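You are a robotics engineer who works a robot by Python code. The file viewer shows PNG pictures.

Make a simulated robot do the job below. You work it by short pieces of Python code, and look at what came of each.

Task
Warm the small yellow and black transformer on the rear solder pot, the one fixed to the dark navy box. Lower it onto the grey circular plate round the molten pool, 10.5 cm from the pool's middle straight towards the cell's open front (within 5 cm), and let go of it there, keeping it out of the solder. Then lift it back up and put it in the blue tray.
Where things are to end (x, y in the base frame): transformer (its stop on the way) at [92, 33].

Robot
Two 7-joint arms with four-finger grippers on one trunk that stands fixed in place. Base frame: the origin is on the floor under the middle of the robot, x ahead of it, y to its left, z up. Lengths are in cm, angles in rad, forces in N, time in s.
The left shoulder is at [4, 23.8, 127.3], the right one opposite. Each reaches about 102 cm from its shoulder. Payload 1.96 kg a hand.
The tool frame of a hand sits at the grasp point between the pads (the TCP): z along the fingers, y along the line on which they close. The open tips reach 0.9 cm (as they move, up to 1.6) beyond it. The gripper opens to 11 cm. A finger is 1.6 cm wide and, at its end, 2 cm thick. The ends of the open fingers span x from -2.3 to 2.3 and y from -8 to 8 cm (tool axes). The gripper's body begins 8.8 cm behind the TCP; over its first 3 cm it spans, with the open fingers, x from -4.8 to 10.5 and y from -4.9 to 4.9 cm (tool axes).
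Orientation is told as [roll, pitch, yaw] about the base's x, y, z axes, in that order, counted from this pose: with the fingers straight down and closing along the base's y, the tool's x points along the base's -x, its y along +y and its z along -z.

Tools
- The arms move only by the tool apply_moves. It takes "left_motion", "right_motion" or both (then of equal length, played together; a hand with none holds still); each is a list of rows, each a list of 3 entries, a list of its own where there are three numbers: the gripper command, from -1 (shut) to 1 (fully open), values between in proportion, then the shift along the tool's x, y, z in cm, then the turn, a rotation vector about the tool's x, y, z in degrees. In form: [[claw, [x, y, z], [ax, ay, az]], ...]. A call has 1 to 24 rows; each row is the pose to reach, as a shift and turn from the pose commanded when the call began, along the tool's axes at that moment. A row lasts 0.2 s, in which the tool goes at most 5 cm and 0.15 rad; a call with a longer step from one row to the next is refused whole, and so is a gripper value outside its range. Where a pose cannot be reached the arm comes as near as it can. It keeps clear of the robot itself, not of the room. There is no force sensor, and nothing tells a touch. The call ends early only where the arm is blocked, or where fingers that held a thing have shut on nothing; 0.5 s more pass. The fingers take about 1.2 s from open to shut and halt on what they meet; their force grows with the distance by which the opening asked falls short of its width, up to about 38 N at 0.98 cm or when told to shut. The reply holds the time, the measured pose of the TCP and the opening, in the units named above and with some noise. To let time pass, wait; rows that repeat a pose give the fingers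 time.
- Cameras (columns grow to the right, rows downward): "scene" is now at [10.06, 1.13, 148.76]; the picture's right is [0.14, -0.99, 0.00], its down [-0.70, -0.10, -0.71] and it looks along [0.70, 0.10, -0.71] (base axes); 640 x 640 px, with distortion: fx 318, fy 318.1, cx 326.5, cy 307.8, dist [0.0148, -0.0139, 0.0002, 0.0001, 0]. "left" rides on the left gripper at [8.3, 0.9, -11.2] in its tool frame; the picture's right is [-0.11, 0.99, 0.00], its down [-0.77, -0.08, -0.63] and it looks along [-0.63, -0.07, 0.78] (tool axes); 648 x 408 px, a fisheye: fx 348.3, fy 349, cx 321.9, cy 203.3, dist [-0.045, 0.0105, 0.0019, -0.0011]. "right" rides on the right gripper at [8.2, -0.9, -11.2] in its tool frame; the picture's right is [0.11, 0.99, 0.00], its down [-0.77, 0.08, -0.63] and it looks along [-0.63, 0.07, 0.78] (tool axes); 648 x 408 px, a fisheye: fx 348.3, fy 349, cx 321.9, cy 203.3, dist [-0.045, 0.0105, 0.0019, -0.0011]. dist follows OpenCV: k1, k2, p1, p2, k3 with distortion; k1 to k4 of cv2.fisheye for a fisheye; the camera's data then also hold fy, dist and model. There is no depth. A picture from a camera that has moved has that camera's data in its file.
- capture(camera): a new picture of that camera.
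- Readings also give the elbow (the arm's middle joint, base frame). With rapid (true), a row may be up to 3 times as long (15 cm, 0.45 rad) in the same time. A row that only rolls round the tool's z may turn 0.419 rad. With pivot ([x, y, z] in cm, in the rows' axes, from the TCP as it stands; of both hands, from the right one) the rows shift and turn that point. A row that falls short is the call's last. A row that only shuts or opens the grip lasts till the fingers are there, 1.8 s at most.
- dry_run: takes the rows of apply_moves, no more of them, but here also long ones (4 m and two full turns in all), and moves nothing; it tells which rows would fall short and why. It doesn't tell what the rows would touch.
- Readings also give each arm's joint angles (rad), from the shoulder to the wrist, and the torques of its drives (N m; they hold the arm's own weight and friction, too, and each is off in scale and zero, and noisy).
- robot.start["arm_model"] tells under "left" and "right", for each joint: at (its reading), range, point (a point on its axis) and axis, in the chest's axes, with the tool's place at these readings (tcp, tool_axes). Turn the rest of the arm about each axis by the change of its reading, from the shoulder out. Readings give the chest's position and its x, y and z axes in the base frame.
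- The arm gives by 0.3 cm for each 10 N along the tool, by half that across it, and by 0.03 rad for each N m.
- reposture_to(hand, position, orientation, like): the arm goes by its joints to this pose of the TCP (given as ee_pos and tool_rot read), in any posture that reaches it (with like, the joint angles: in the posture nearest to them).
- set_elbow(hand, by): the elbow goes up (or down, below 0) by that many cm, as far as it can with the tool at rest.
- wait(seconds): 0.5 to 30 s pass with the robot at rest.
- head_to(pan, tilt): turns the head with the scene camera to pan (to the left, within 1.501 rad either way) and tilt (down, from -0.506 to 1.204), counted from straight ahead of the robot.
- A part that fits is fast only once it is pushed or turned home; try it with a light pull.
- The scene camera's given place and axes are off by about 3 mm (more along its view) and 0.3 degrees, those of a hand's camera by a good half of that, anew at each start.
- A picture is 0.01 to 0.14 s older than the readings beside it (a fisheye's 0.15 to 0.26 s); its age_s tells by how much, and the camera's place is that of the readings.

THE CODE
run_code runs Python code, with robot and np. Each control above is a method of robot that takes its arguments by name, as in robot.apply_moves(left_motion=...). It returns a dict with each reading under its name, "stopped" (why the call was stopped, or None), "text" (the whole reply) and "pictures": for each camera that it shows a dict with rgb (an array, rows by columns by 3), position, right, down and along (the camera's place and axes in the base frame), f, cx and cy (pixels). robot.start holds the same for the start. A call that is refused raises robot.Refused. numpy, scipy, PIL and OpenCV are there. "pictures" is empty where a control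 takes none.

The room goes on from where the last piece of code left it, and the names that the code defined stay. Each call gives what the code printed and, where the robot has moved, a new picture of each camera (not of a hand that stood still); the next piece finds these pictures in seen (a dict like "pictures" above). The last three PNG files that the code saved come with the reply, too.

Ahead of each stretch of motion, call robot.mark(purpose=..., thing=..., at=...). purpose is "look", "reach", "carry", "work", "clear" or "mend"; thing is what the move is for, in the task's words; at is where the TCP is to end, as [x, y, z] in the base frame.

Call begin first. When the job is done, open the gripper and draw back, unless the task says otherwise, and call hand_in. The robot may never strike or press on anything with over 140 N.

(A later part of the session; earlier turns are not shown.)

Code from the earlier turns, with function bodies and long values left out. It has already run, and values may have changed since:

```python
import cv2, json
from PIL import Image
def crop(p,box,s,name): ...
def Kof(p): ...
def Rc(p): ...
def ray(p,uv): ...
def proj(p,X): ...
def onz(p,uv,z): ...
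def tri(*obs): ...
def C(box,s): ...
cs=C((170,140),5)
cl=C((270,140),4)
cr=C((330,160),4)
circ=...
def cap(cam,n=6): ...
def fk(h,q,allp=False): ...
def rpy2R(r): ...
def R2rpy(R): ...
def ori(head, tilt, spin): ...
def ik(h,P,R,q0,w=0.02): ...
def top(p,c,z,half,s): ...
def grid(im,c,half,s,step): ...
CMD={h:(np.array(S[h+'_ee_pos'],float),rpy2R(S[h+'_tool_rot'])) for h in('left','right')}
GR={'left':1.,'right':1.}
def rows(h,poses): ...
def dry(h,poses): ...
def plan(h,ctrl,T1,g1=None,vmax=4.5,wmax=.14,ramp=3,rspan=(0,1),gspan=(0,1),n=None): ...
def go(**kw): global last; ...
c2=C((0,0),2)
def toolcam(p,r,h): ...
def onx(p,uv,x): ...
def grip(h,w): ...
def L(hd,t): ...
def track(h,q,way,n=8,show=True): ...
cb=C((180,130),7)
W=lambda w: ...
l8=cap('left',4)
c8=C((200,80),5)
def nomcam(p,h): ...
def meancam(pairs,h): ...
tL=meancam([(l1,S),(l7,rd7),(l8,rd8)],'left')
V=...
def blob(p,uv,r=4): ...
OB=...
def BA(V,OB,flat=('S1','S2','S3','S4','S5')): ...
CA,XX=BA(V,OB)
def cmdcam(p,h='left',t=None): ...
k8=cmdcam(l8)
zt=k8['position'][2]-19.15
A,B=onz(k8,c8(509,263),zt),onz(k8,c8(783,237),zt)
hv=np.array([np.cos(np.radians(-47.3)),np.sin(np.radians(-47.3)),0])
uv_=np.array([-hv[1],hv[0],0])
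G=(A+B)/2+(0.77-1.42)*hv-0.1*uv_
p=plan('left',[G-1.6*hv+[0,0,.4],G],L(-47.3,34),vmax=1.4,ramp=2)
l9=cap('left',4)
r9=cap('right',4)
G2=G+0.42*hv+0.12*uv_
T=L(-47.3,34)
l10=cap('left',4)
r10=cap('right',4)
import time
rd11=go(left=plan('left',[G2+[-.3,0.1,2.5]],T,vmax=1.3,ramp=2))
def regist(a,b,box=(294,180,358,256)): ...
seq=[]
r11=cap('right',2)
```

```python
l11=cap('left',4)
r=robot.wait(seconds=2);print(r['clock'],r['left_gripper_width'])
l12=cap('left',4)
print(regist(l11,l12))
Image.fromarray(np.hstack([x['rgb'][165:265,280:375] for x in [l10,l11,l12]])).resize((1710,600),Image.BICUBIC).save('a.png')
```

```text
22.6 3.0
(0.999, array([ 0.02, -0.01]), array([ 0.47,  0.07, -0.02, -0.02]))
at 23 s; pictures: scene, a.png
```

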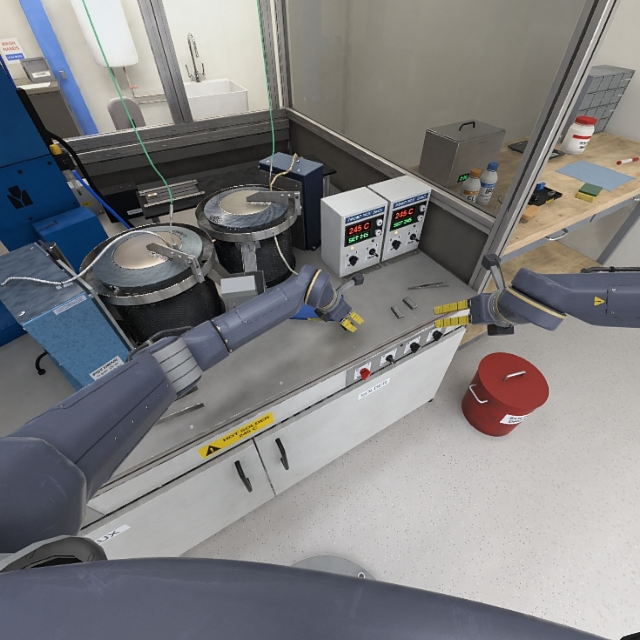

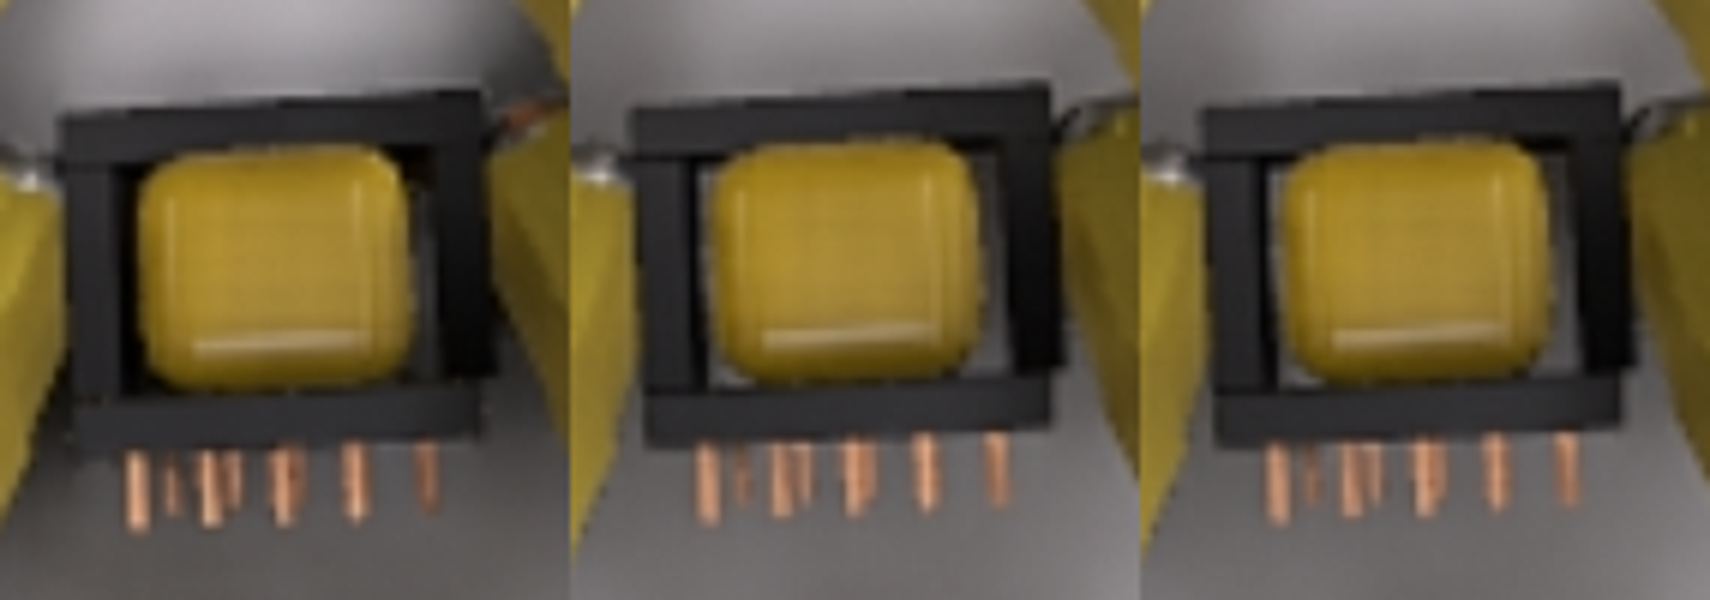

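```python
sc,lc=CA['s'],CA['l1']
Ps=[(167,570),(190,515),(260,450),(755,540),(715,598),(620,650),(500,680),(400,685),(300,672),(215,635)]
Ws=[(277,522),(305,470),(380,432),(470,420),(630,525),(590,560),(510,588),(420,594),(340,582),(295,557)]
Rs=[(104,590),(130,520),(230,445),(350,400),(480,380),(600,385),(130,650),(230,708),(380,725),(520,718),(650,680),(775,607)]
for z in(99,99.5,100,100.5,101,101.5):
    print(z,'plate',circ(np.array([onz(sc,cb(*q),z)[:2] for q in Ps])),'pool',circ(np.array([onz(sc,cb(*q),z)[:2] for q in Ws])),'rim',circ(np.array([onz(sc,cb(*q),z)[:2] for q in Rs])),'poolL',circ(np.array([onz(lc,cl(*q),z)[:2] for q in [(497,698),(520,665),(570,637),(630,621),(685,618),(600,758),(655,745)]])))
print('probe top',*tri((sc,cb(645,205)),(lc,cl(500,900))),'wire',*tri((sc,cb(655,100)),(lc,cl(493,970))))
print('bracket',*tri((sc,cb(820,440)),(lc,cl(368,765)),(CA['r1'],cr(283,700))))
print('lid',*tri((sc,cs(421,677)),(lc,cl(501,306)),(CA['l7'],c2(115,798))),'lidfront',*tri((sc,cs(432,748)),(lc,cl(481,228))),'box rear',*tri((sc,cs(465,652)),(CA['l7'],c2(53,537))))
print('front pot bracket',[onz(sc,(195,258),z) for z in(103,105,107)])
```

```text
99 plate [100.96  39.54  13.5    0.18] pool [103.41  40.65   8.63   0.14] rim [100.32  39.42  16.1    0.17] poolL [102.88  40.31   8.68   0.07]
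99.5 plate [100.04  39.15  13.37   0.18] pool [102.46  40.25   8.55   0.14] rim [99.41 39.03 15.94  0.17] poolL [102.08  40.05   8.59   0.07]
100 plate [99.12 38.76 13.23  0.18] pool [101.52  39.85   8.46   0.14] rim [98.5  38.64 15.77  0.17] poolL [101.28  39.8    8.5    0.07]
100.5 plate [98.2  38.37 13.1   0.17] pool [100.58  39.45   8.37   0.13] rim [97.59 38.26 15.61  0.17] poolL [100.48  39.54   8.41   0.07]
101 plate [97.28 37.98 12.96  0.17] pool [99.63 39.05  8.29  0.13] rim [96.67 37.87 15.45  0.17] poolL [99.68 39.29  8.33  0.07]
101.5 plate [96.36 37.59 12.83  0.17] pool [98.69 38.65  8.2   0.13] rim [95.76 37.48 15.29  0.17] poolL [98.88 39.03  8.24  0.07]
probe top [106.76  31.15 111.75] [0.09 0.09] wire [108.6   30.64 115.7 ] [0.35 0.35]
bracket [101.61  22.85 103.96] [0.08 0.02 0.1 ]
lid [71.37 28.72 95.29] [0.05 0.07 0.12] lidfront [67.97 27.55 93.25] [0.15 0.15] box rear [83.23 30.89 87.34] [0.02 0.02]
front pot bracket [array([ 66.56,  40.44, 103.  ]), array([ 64.07,  38.71, 105.  ]), array([ 61.57,  36.98, 107.  ])]
at 23 s; pictures: none, as the robot has not moved
```

```python
TP=L(36,46)
p=plan('left',[[72,4,100],[77,16,112],[86.5,28.5,111]],TP,vmax=3.5,wmax=.11,ramp=3)
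d=dry('left',p+[([92.2,33,102.5],L(38,49),GR['left'])]);print(len(p),d['text'])
q=np.array(rd11['left_joint angles'])
for P,T_,g in p:
    q,e=ik('left',P,T_,q);pts=fk('left',q,True)[2];print(P,q,pts[3],pts[5])
if d['text'].startswith('every'):
    robot.mark(purpose='carry',thing='small yellow and black transformer',at=[92.2,33,103])
    rd13=go(left=p)
    l13=cap('left',4);s13=cap('scene',4);print(regist(l12,l13,(297,186,356,236)))
    crop(l13,(0,0,648,408),2,'a.png')
```

```text
17 every row is in reach
[72.8   3.04 82.09] [ 0.86  0.31 -1.01  1.32 -2.63  1.23 -0.35] [ 37.69  34.71 100.51] [ 63.77  12.13 100.92]
[72.73  3.2  84.3 ] [ 0.87  0.32 -1.    1.39 -2.71  1.29 -0.25] [ 37.83  35.28 100.93] [ 62.93  11.7  103.02]
[72.65  3.53 87.6 ] [ 0.89  0.34 -1.    1.48 -2.81  1.38 -0.12] [ 38.25  35.89 101.76] [ 61.8   11.06 106.16]
[72.64  3.98 90.9 ] [ 0.97  0.38 -1.1   1.55 -2.84  1.42  0.07] [ 39.75  37.39 104.74] [ 60.83  10.45 109.27]
[72.71  4.6  94.16] [ 1.09  0.41 -1.23  1.61 -2.84  1.44  0.27] [ 41.52  38.82 108.91] [ 60.05   9.92 112.35]
[72.88  5.43 97.38] [ 1.2   0.44 -1.33  1.65 -2.84  1.48  0.44] [ 42.91  39.67 112.97] [ 59.5    9.51 115.36]
[ 73.2    6.53 100.5 ] [ 1.3   0.45 -1.4   1.68 -2.84  1.53  0.56] [ 43.86  40.18 116.62] [ 59.21   9.32 118.26]
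[ 73.71   8.01 103.43] [ 1.38  0.46 -1.45  1.7  -2.84  1.59  0.65] [ 44.4   40.57 119.74] [ 59.25   9.45 120.97]
[ 74.49   9.98 105.98] [ 1.44  0.47 -1.48  1.69 -2.84  1.64  0.71] [ 44.59  41.04 122.27] [ 59.69  10.04 123.3 ]
[ 75.64  12.39 107.95] [ 1.49  0.49 -1.51  1.67 -2.84  1.68  0.76] [ 44.56  41.56 124.2 ] [ 60.64  11.04 125.04]
[ 77.12  15.02 109.35] [ 1.53  0.49 -1.53  1.63 -2.84  1.7   0.8 ] [ 44.49  41.92 125.65] [ 62.07  12.23 126.22]
[ 78.81  17.72 110.28] [ 1.56  0.5  -1.56  1.57 -2.84  1.71  0.83] [ 44.45  42.06 126.71] [ 63.84  13.51 126.92]
[ 80.64  20.45 110.83] [ 1.58  0.49 -1.58  1.49 -2.84  1.71  0.87] [ 44.52  41.92 127.43] [ 65.89  14.82 127.25]
[ 82.55  23.16 111.09] [ 1.59  0.48 -1.6   1.4  -2.84  1.7   0.9 ] [ 44.72  41.47 127.85] [ 68.16  16.15 127.31]
[ 84.51  25.84 111.14] [ 1.59  0.46 -1.61  1.3  -2.84  1.69  0.92] [ 45.05  40.66 127.99] [ 70.62  17.5  127.15]
[ 85.83  27.62 111.06] [ 1.59  0.44 -1.62  1.21 -2.84  1.68  0.94] [ 45.36  39.89 127.92] [ 72.35  18.41 126.94]
[ 86.5  28.5 111. ] [ 1.59  0.43 -1.62  1.17 -2.84  1.68  0.94] [ 45.54  39.42 127.85] [ 73.24  18.87 126.82]
stopped None t 26.4
left [86.51, 28.49, 111.05] err [ 0.01 -0.01  0.05] [-0.06  0.16 -0.06] w 3.0 
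 q [1.73, 0.407, -1.918, 1.168, -2.581, 1.506, 1.115] 
 tq [42.24, -0.82, 9.89, -3.57, -0.68, -0.39, -0.01] elbow [45.49, 38.58, 132.98]
(0.921, array([ 0.45, -0.04]), array([ 0.37,  2.19,  1.12, -0.68]))
at 26 s; pictures: scene, left, a.png
```

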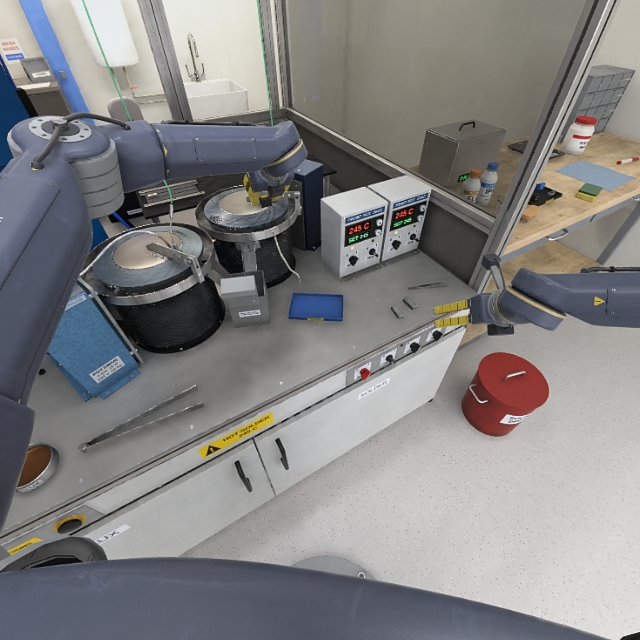

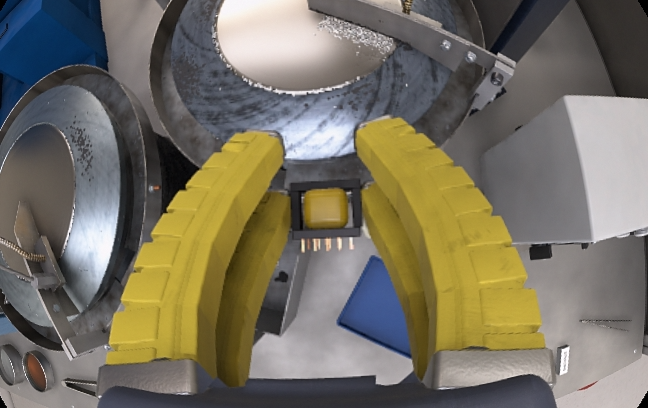

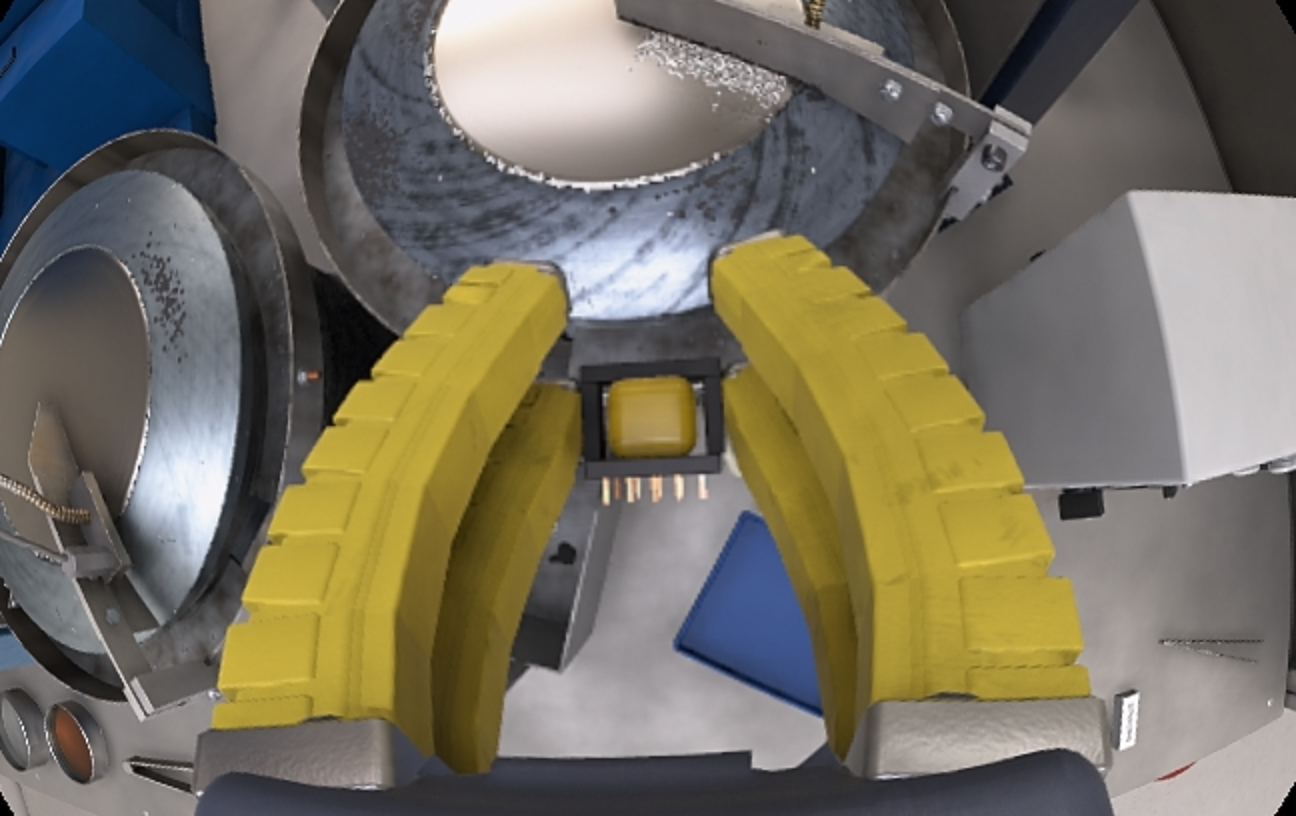

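```python
Wl=[(441,15),(431,60),(445,110),(485,156),(540,181),(600,189),(660,181),(718,160),(765,125),(790,92)]
Pl=[(375,8),(352,55),(342,110),(349,170),(380,228),(430,275),(590,320),(640,320),(700,308),(835,238),(880,185),(903,145),(912,40),(900,10)]
for z in(98.5,99,99.5,100,100.5,101):
    print(z,'plate',circ(np.array([onz(l13,c2(*q),z)[:2] for q in Pl])),'pool',circ(np.array([onz(l13,c2(*q),z)[:2] for q in Wl])))
print('b1',*tri((sc,cb(717,456)),(lc,cl(440,746)),(l13,c2(891,90))),'b2',*tri((sc,cb(763,457)),(lc,cl(407,750)),(l13,c2(941,114))))
print('blade tip',*tri((sc,cb(468,502)),(l13,c2(617,18))))
print('ctr',*tri((sc,cs(754,296)),(l13,c2(1128,191))),XX['ctr'],'S3',onz(l13,c2(1270,703),75.65),XX['S3'])
c=(96,36)
Image.fromarray(grid(top(l13,c,100,12,40),c,12,40,2)).save('b.png')
print(toolcam(l13,rd13,'left')['position'],l13['position'],cmdcam(l13)['position'])
```

```text
98.5 plate [100.74  39.98  13.82   0.07] pool [101.37  40.56   8.95   0.05]
99 plate [100.44  39.72  13.56   0.07] pool [101.06  40.3    8.78   0.05]
99.5 plate [100.14  39.46  13.3    0.07] pool [100.75  40.03   8.61   0.05]
100 plate [99.84 39.21 13.03  0.07] pool [100.44  39.76   8.43   0.05]
100.5 plate [99.55 38.95 12.77  0.07] pool [100.13  39.49   8.26   0.05]
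101 plate [99.25 38.69 12.5   0.07] pool [99.82 39.22  8.09  0.04]
b1 [101.29  27.54 103.07] [0.06 0.1  0.1 ] b2 [101.5   25.48 103.08] [0.04 0.12 0.1 ]
blade tip [100.31  39.26 100.65] [0.15 0.15]
ctr [106.14  16.19 100.26] [0.06 0.06] [105.48  16.07 100.63] S3 [ 95.25 -35.86  75.65] [ 95.13 -35.86  75.65]
[  8.18   0.78 -11.07] [ 85.16  26.53 124.63] [ 85.14  26.43 124.75]
at 26 s; pictures: b.png
```

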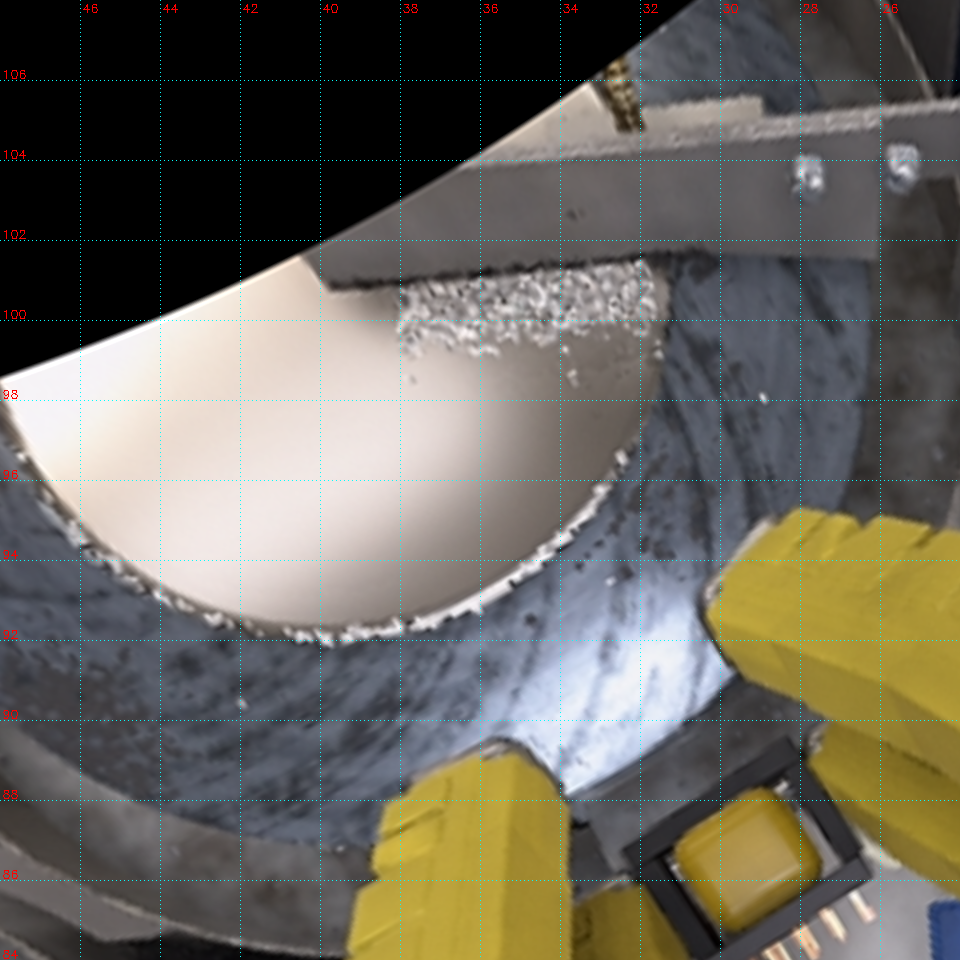

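```python
TP=L(38.4,46)
p=plan('left',[[91.3,32.4,108.5],[91.9,32.9,105]],TP,vmax=2.5,ramp=2)
d=dry('left',p+[([92.05,33,102.3],TP,GR['left'])]);print(len(p),d['text'])
if d['text'].startswith('every'):
    rd14=go(left=p)
    l14=cap('left',4);s14=cap('scene',6)
    crop(l14,(0,0,648,408),2,'a.png')
    c=(94,35)
    Image.fromarray(np.hstack([grid(top(x,c,100,10,36),c,10,36,2) for x in(l13,l14)])).save('b.png')
    crop(s14,(215,170,305,245),12,'c.png')
    print(l14['position'],cmdcam(l14)['position'])
```

```text
5 every row is in reach
stopped None t 27.8
left [91.93, 33.0, 105.18] err [0.03 0.1  0.18] [-0.09 -0.08  0.01] w 3.0 
 q [1.581, 0.314, -1.857, 0.778, -2.531, 1.307, 1.021] 
 tq [44.36, -1.22, 7.91, -3.49, -0.58, -0.53, -0.02] elbow [47.11, 34.48, 126.98]
[ 90.62  30.99 119.02] [ 90.62  30.78 118.75]
at 28 s; pictures: scene, left, a.png, b.png, c.png
```

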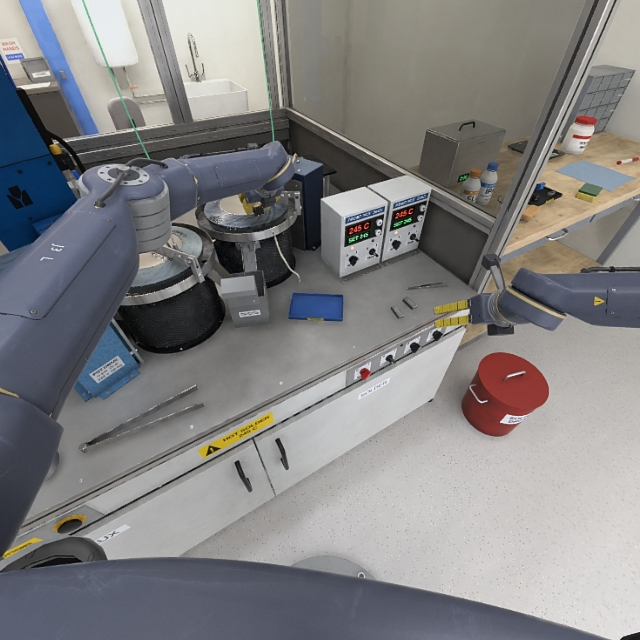

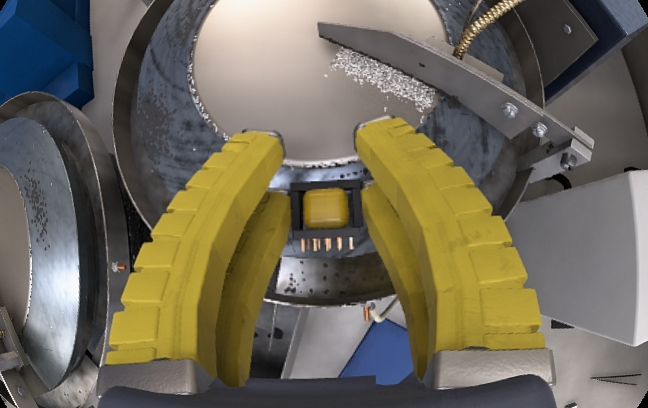

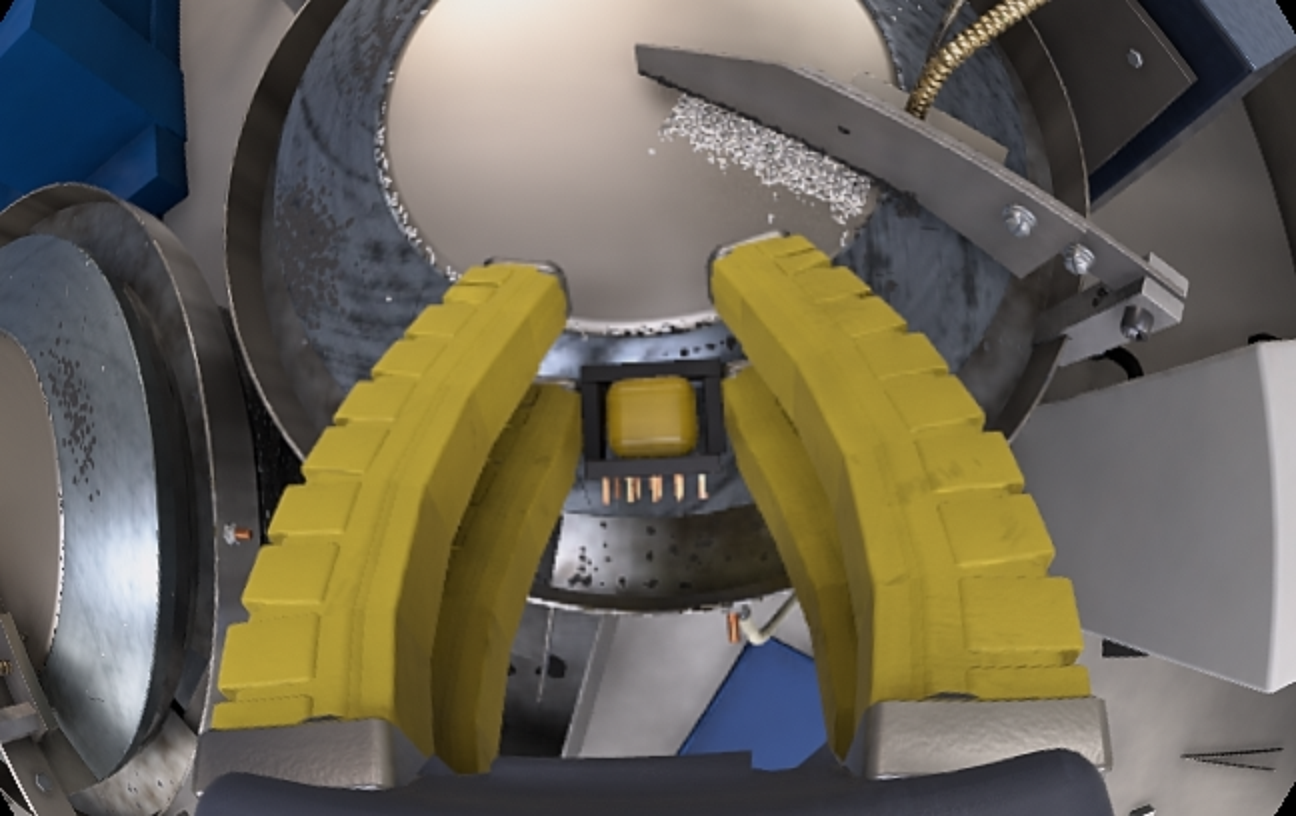

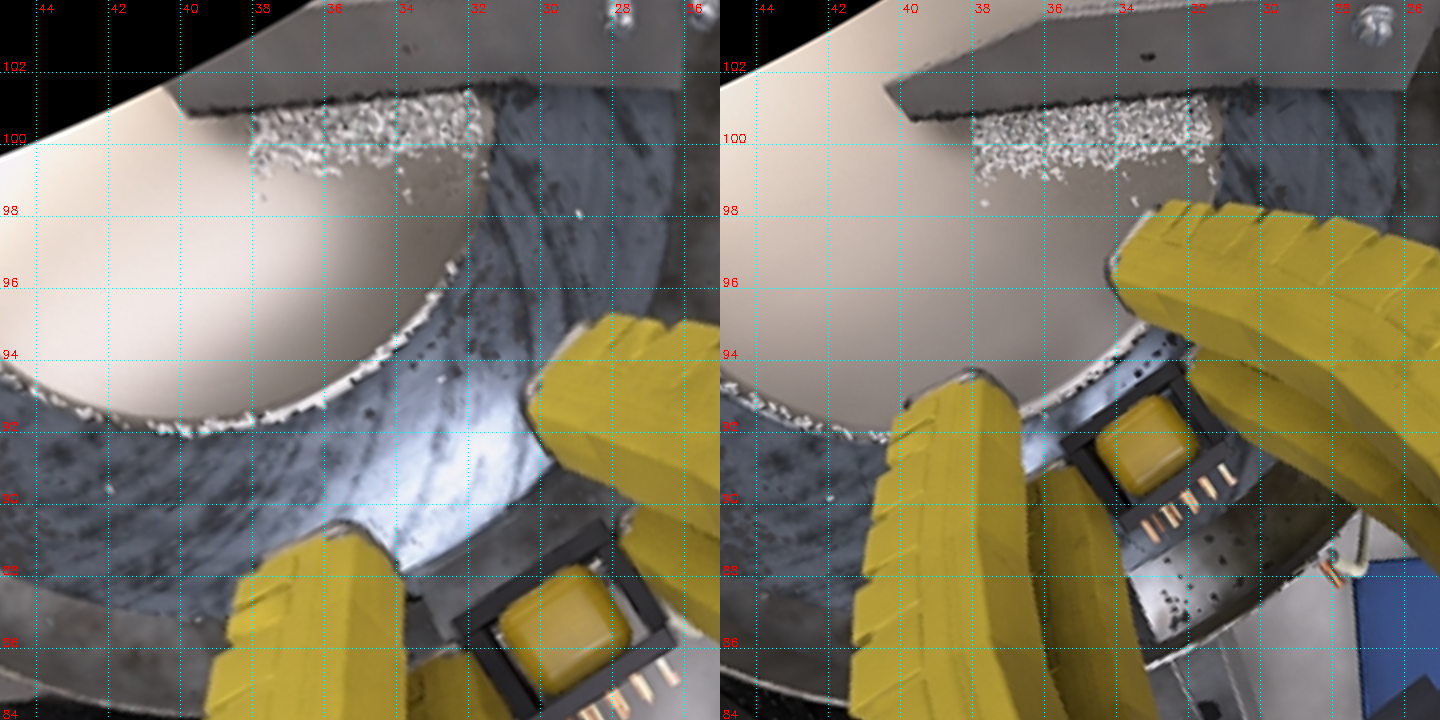

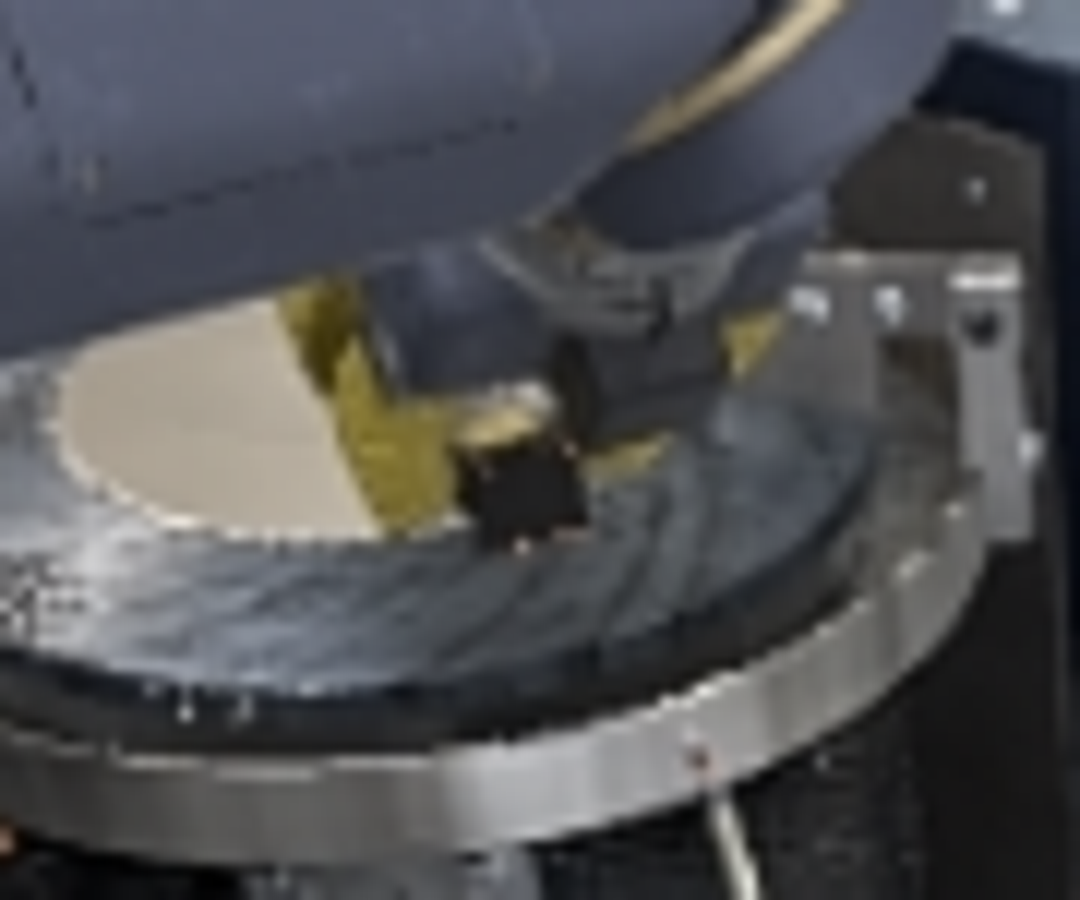

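```python
k14=cmdcam(l14)
Wl=[(428,8),(395,65),(381,130),(386,190),(414,243),(450,277),(580,325),(640,329),(700,322),(850,232),(876,195),(893,65),(868,10)]
Pl=[(343,10),(300,75),(275,155),(272,240),(290,320),(335,393),(580,513),(640,517),(700,513),(745,505),(965,370),(1005,300),(1033,160),(1022,95)]
for z in(99,99.25,99.5,100.25,100.5,100.75):
    print(z,'plate',circ(np.array([onz(k14,c2(*q),z)[:2] for q in Pl])),'pool',circ(np.array([onz(k14,c2(*q),z)[:2] for q in Wl])))
V2={k:V[k] for k in V};V2['l13']=(l13,'l');V2['l14']=(l14,'l')
OB2={k:dict(v) for k,v in OB.items()}
OB2['b1'].update(l13=c2(891,90),l14=c2(1018,220));OB2['b2'].update(l13=c2(941,114),l14=c2(1079,259))
OB2['ctr'].update(l13=c2(1128,191),l14=c2(1255,342));OB2['S3'].update(l13=c2(1270,703));OB2['or'].update(l14=c2(733,634))
OB2['bt']={'s':cb(468,502),'l13':c2(617,18),'l14':c2(638,71)}
OB2['w1']={'l13':blob(l13,c2(440,177),3),'l14':blob(l14,c2(388,298),3)}
OB2['w2']={'l13':c2(715,106),'l14':c2(772,218)}
OB2['or2']={'l13':c2(314,375),'l14':c2(245,535),'s':cb(243,769)}
OB2['ctr2']={'l13':c2(1183,484),'l14':c2(1270,692),'s':cs(864,386),'l1':cl(128,672),'r1':cr(82,597)}
CB,X2=BA(V2,OB2)
for k in('S1','b1','bt','w1','w2','or'): print(k,X2[k])
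b14=CB['l14'];print(b14['position'])
for z in(99,99.25,99.5,100.25,100.5,100.75):
    print(z,'plate',circ(np.array([onz(b14,c2(*q),z)[:2] for q in Pl])),circ(np.array([onz(CB['s'],cb(*q),z)[:2] for q in Ps])),'pool',circ(np.array([onz(b14,c2(*q),z)[:2] for q in Wl])),circ(np.array([onz(CB['s'],cb(*q),z)[:2] for q in Ws])))
c14=C((215,170),12)
o,d=ray(b14,(326,233));print('base foot',o+d*16.75,'core centre',ray(b14,(326,204))[0]+ray(b14,(326,204))[1]*15.5,'top',ray(b14,(325,181))[0]+ray(b14,(325,181))[1]*15.3)
print([onz(CB['s'],c14(535,541),z) for z in(101.5,102,102.5)])
```

```text
99 plate [100.3   39.52  13.79   0.13] pool [100.81  40.09   9.06   0.07]
99.25 plate [100.17  39.41  13.62   0.12] pool [100.68  39.97   8.95   0.07]
99.5 plate [100.05  39.3   13.45   0.12] pool [100.55  39.86   8.83   0.07]
100.25 plate [99.68 38.97 12.92  0.12] pool [100.17  39.5    8.49   0.06]
100.5 plate [99.56 38.86 12.75  0.12] pool [100.04  39.38   8.38   0.06]
100.75 plate [99.44 38.75 12.57  0.11] pool [99.91 39.27  8.26  0.06]
s [-0.6  -0.24  0.12] [-0.22  0.46  0.01]
r1 [-0.09 -0.02 -0.05] [ 0.    0.17 -0.02]
r2 [-0.06  0.05  0.09] [-0.04 -0.05  0.11]
r3 [0.04 0.06 0.02] [ 0.03 -0.03 -0.06]
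r4 [0.06 0.17 0.11] [ 0.05 -0.09 -0.01]
r6 [0.12 0.2  0.54] [ 0.   -0.07  0.7 ]
r7 [ 0.03 -0.02  0.03] [ 0.02  0.02 -0.3 ]
l1 [ 0.15  0.06 -0.02] [-0.04 -0.17  0.05]
l7 [-0.11 -0.01 -0.12] [ 0.07  0.01 -0.08]
l8 [ 0.01 -0.04 -0.2 ] [0.05 0.06 0.11]
l13 [ 0.02 -0.1  -0.08] [-0.05  0.12  0.02]
l14 [ 0.03 -0.08 -0.23] [ 0.08 -0.03 -0.03]
cost 41.92911048043104 [[ 0.13  0.29 -0.44 -0.4   0.08 -0.09]
 [-0.04 -0.05 -0.09  0.06  0.01 -0.01]
 [ 0.06  0.03  0.11 -0.06 -0.01 -0.01]]
S1 [ 80.86 -17.42  75.65]
b1 [101.06  27.52 103.17]
bt [100.32  39.32 100.53]
w1 [ 90.22  41.42 100.58]
w2 [ 97.96  33.21 101.03]
or [87.67 27.56 98.  ]
[ 90.65  30.91 118.79]
99 plate [100.47  39.61  13.83   0.13] [100.89  39.61  13.49   0.17] pool [100.98  40.19   9.09   0.07] [103.33  40.73   8.62   0.13]
99.25 plate [100.35  39.5   13.66   0.13] [100.43  39.42  13.42   0.17] pool [100.85  40.07   8.98   0.07] [102.86  40.53   8.58   0.13]
99.5 plate [100.22  39.39  13.48   0.12] [99.97 39.23 13.35  0.17] pool [100.72  39.96   8.86   0.07] [102.39  40.33   8.53   0.13]
100.25 plate [99.85 39.06 12.96  0.12] [98.6  38.64 13.15  0.17] pool [100.33  39.6    8.52   0.07] [100.98  39.73   8.4    0.13]
100.5 plate [99.73 38.95 12.79  0.12] [98.14 38.45 13.08  0.17] pool [100.2   39.49   8.4    0.06] [100.51  39.53   8.36   0.13]
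100.75 plate [99.6  38.84 12.61  0.12] [97.68 38.26 13.01  0.17] pool [100.07  39.37   8.29   0.06] [100.04  39.33   8.32   0.13]
base foot [ 90.56  32.12 102.08] core centre [ 91.64  32.74 103.43] top [ 92.43  33.3  103.78]
[array([ 91.2 ,  32.23, 101.5 ]), array([ 90.34,  31.9 , 102.  ]), array([ 89.47,  31.57, 102.5 ])]
at 28 s; pictures: none, as the robot has not moved
```

```python
PP=np.array([92.03,33.0,102.85])
rd15=go(left=plan('left',[PP],TP,vmax=.8,ramp=2))
l15=cap('left',4);s15=cap('scene',6);print(regist(l14,l15,(300,188,352,234)))
crop(l15,(200,100,450,300),5,'a.png');crop(s15,(215,170,305,245),12,'c.png');crop(l15,(0,0,648,408),2,'b.png')
```

```text
stopped None t 28.9
left [91.9, 32.97, 103.13] err [-0.13 -0.03  0.28] [ 0.03 -0.35 -0.01] w 3.05 
 q [1.552, 0.305, -1.854, 0.761, -2.543, 1.281, 1.045] 
 tq [37.55, 0.51, 6.02, -2.71, -0.03, -0.09, 0.06] elbow [47.17, 34.36, 125.32]
(0.987, array([0.11, 0.09]), array([-0.83,  2.71, -0.98,  2.06]))
at 29 s; pictures: scene, left, a.png, c.png, b.png
```

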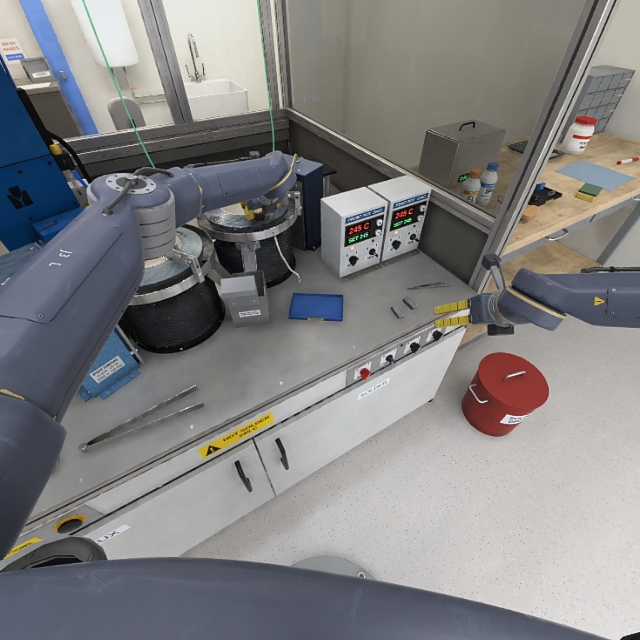

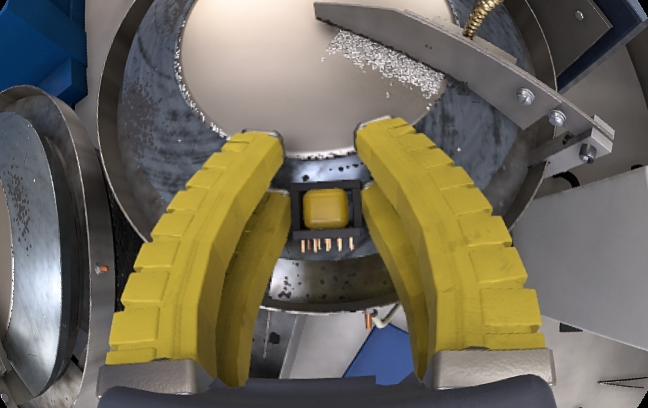

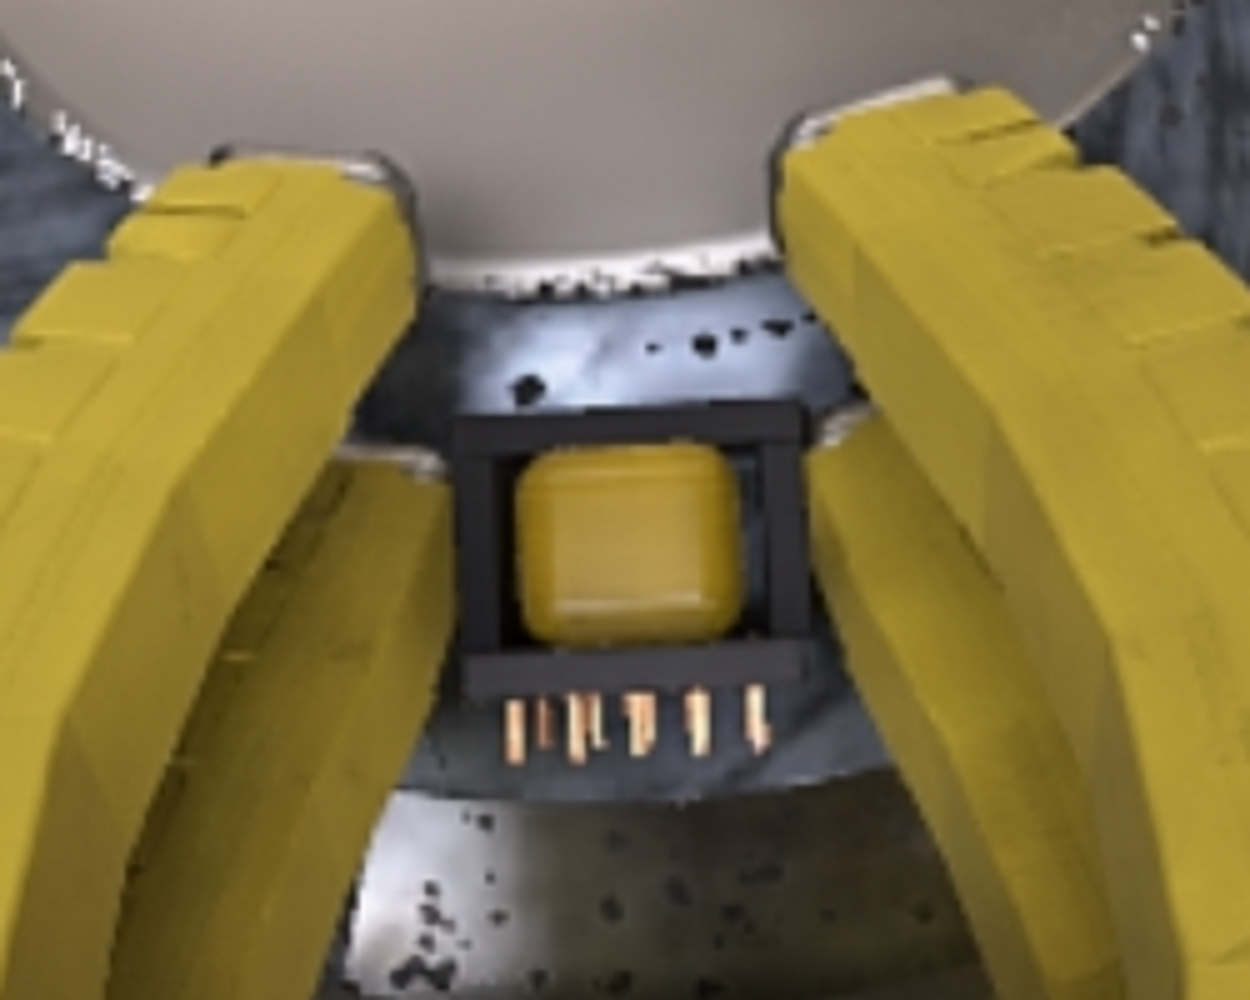

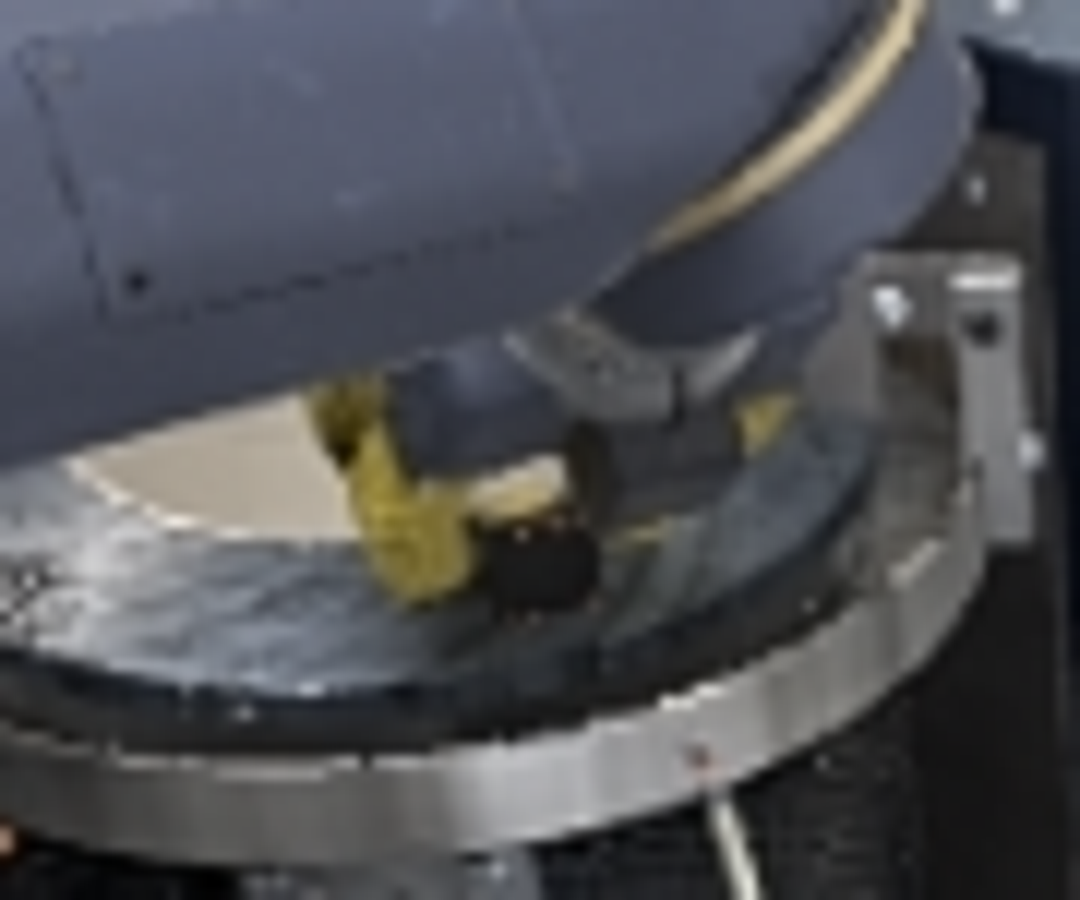

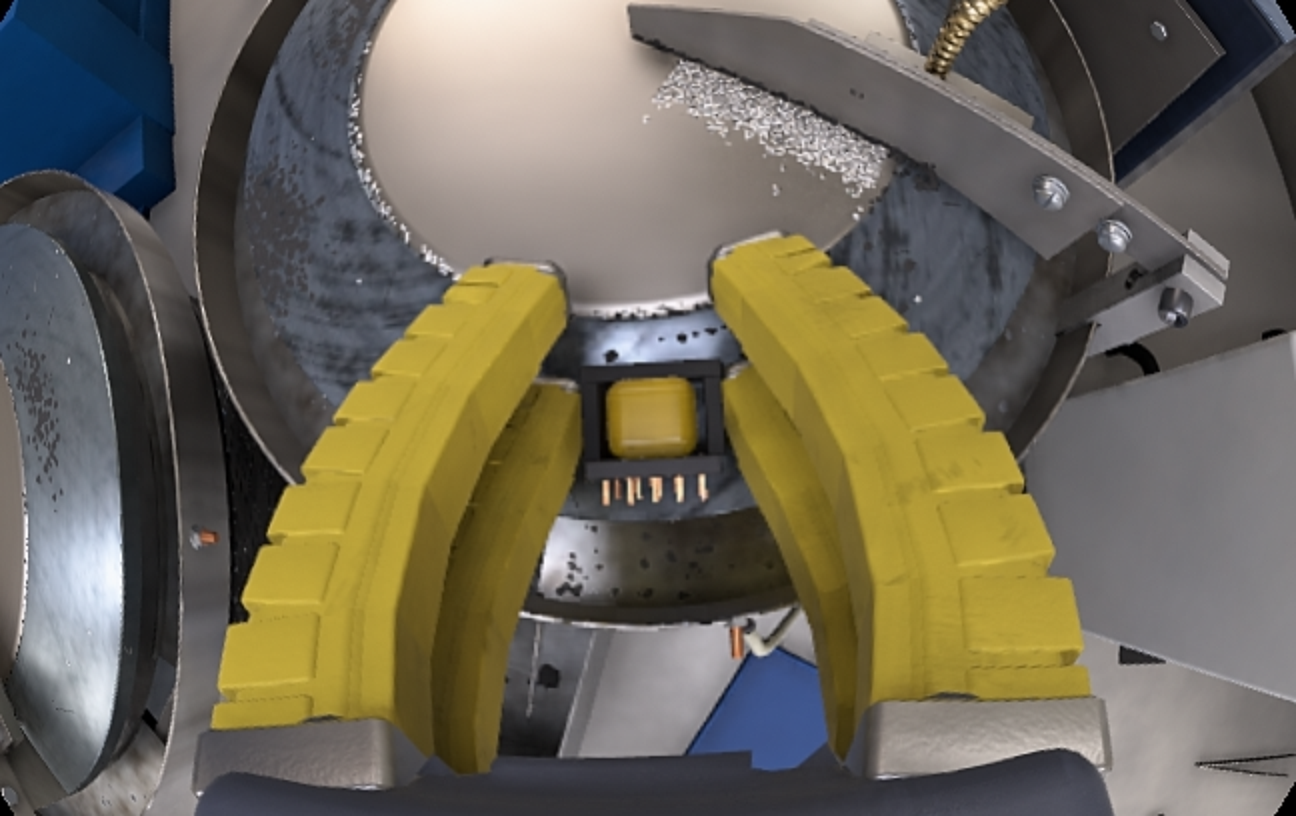

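```python
hp=np.array([np.cos(np.radians(38.4)),np.sin(np.radians(38.4)),0]);up_=np.array([-hp[1],hp[0],0]);Z=np.array([0,0,1.])
PU=PP+5*Z-1.5*hp
robot.mark(purpose='clear',thing='small yellow and black transformer',at=PU.tolist())
rd16=go(left=[(PP+.15*Z,TP,W(3.2)),(PP+.15*Z,TP,W(4.8))])
l16=cap('left',3);rg=regist(l15,l16,(300,188,352,234));print(rg)
crop(l16,(200,100,450,300),4,'a.png')
if rg[0]>.9 and np.abs(rg[1]).max()<8 and rd16['left_gripper_width']>4.3:
    rd17=go(left=plan('left',[PU],TP,vmax=2,ramp=2))
    l17=cap('left',3);s17=cap('scene',4)
    crop(l17,(200,100,450,300),4,'b.png');crop(s17,(215,170,305,245),12,'c.png')
```

```text
stopped None t 29.5
left [92.01, 32.81, 102.91] err [-0.02 -0.19 -0.09] [-0.03  0.11  0.01] w 4.88 
 q [1.546, 0.3, -1.852, 0.749, -2.534, 1.279, 1.033] 
 tq [44.45, 0.21, 7.03, -2.93, -0.63, -0.39, 0.02] elbow [47.06, 33.79, 125.41]
(0.991, array([1.38, 0.25]), array([ 6.97,  0.13, -0.15,  1.1 ]))
stopped None t 30.8
left [90.68, 32.25, 107.78] err [-0.17  0.18 -0.07] [-0.07  0.08 -0.09] w 4.88 
 q [1.635, 0.346, -1.874, 0.887, -2.541, 1.381, 1.035] 
 tq [43.15, -1.8, 8.11, -3.47, -0.54, -0.53, -0.06] elbow [46.56, 35.79, 129.0]
at 31 s; pictures: scene, left, a.png, b.png, c.png
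```

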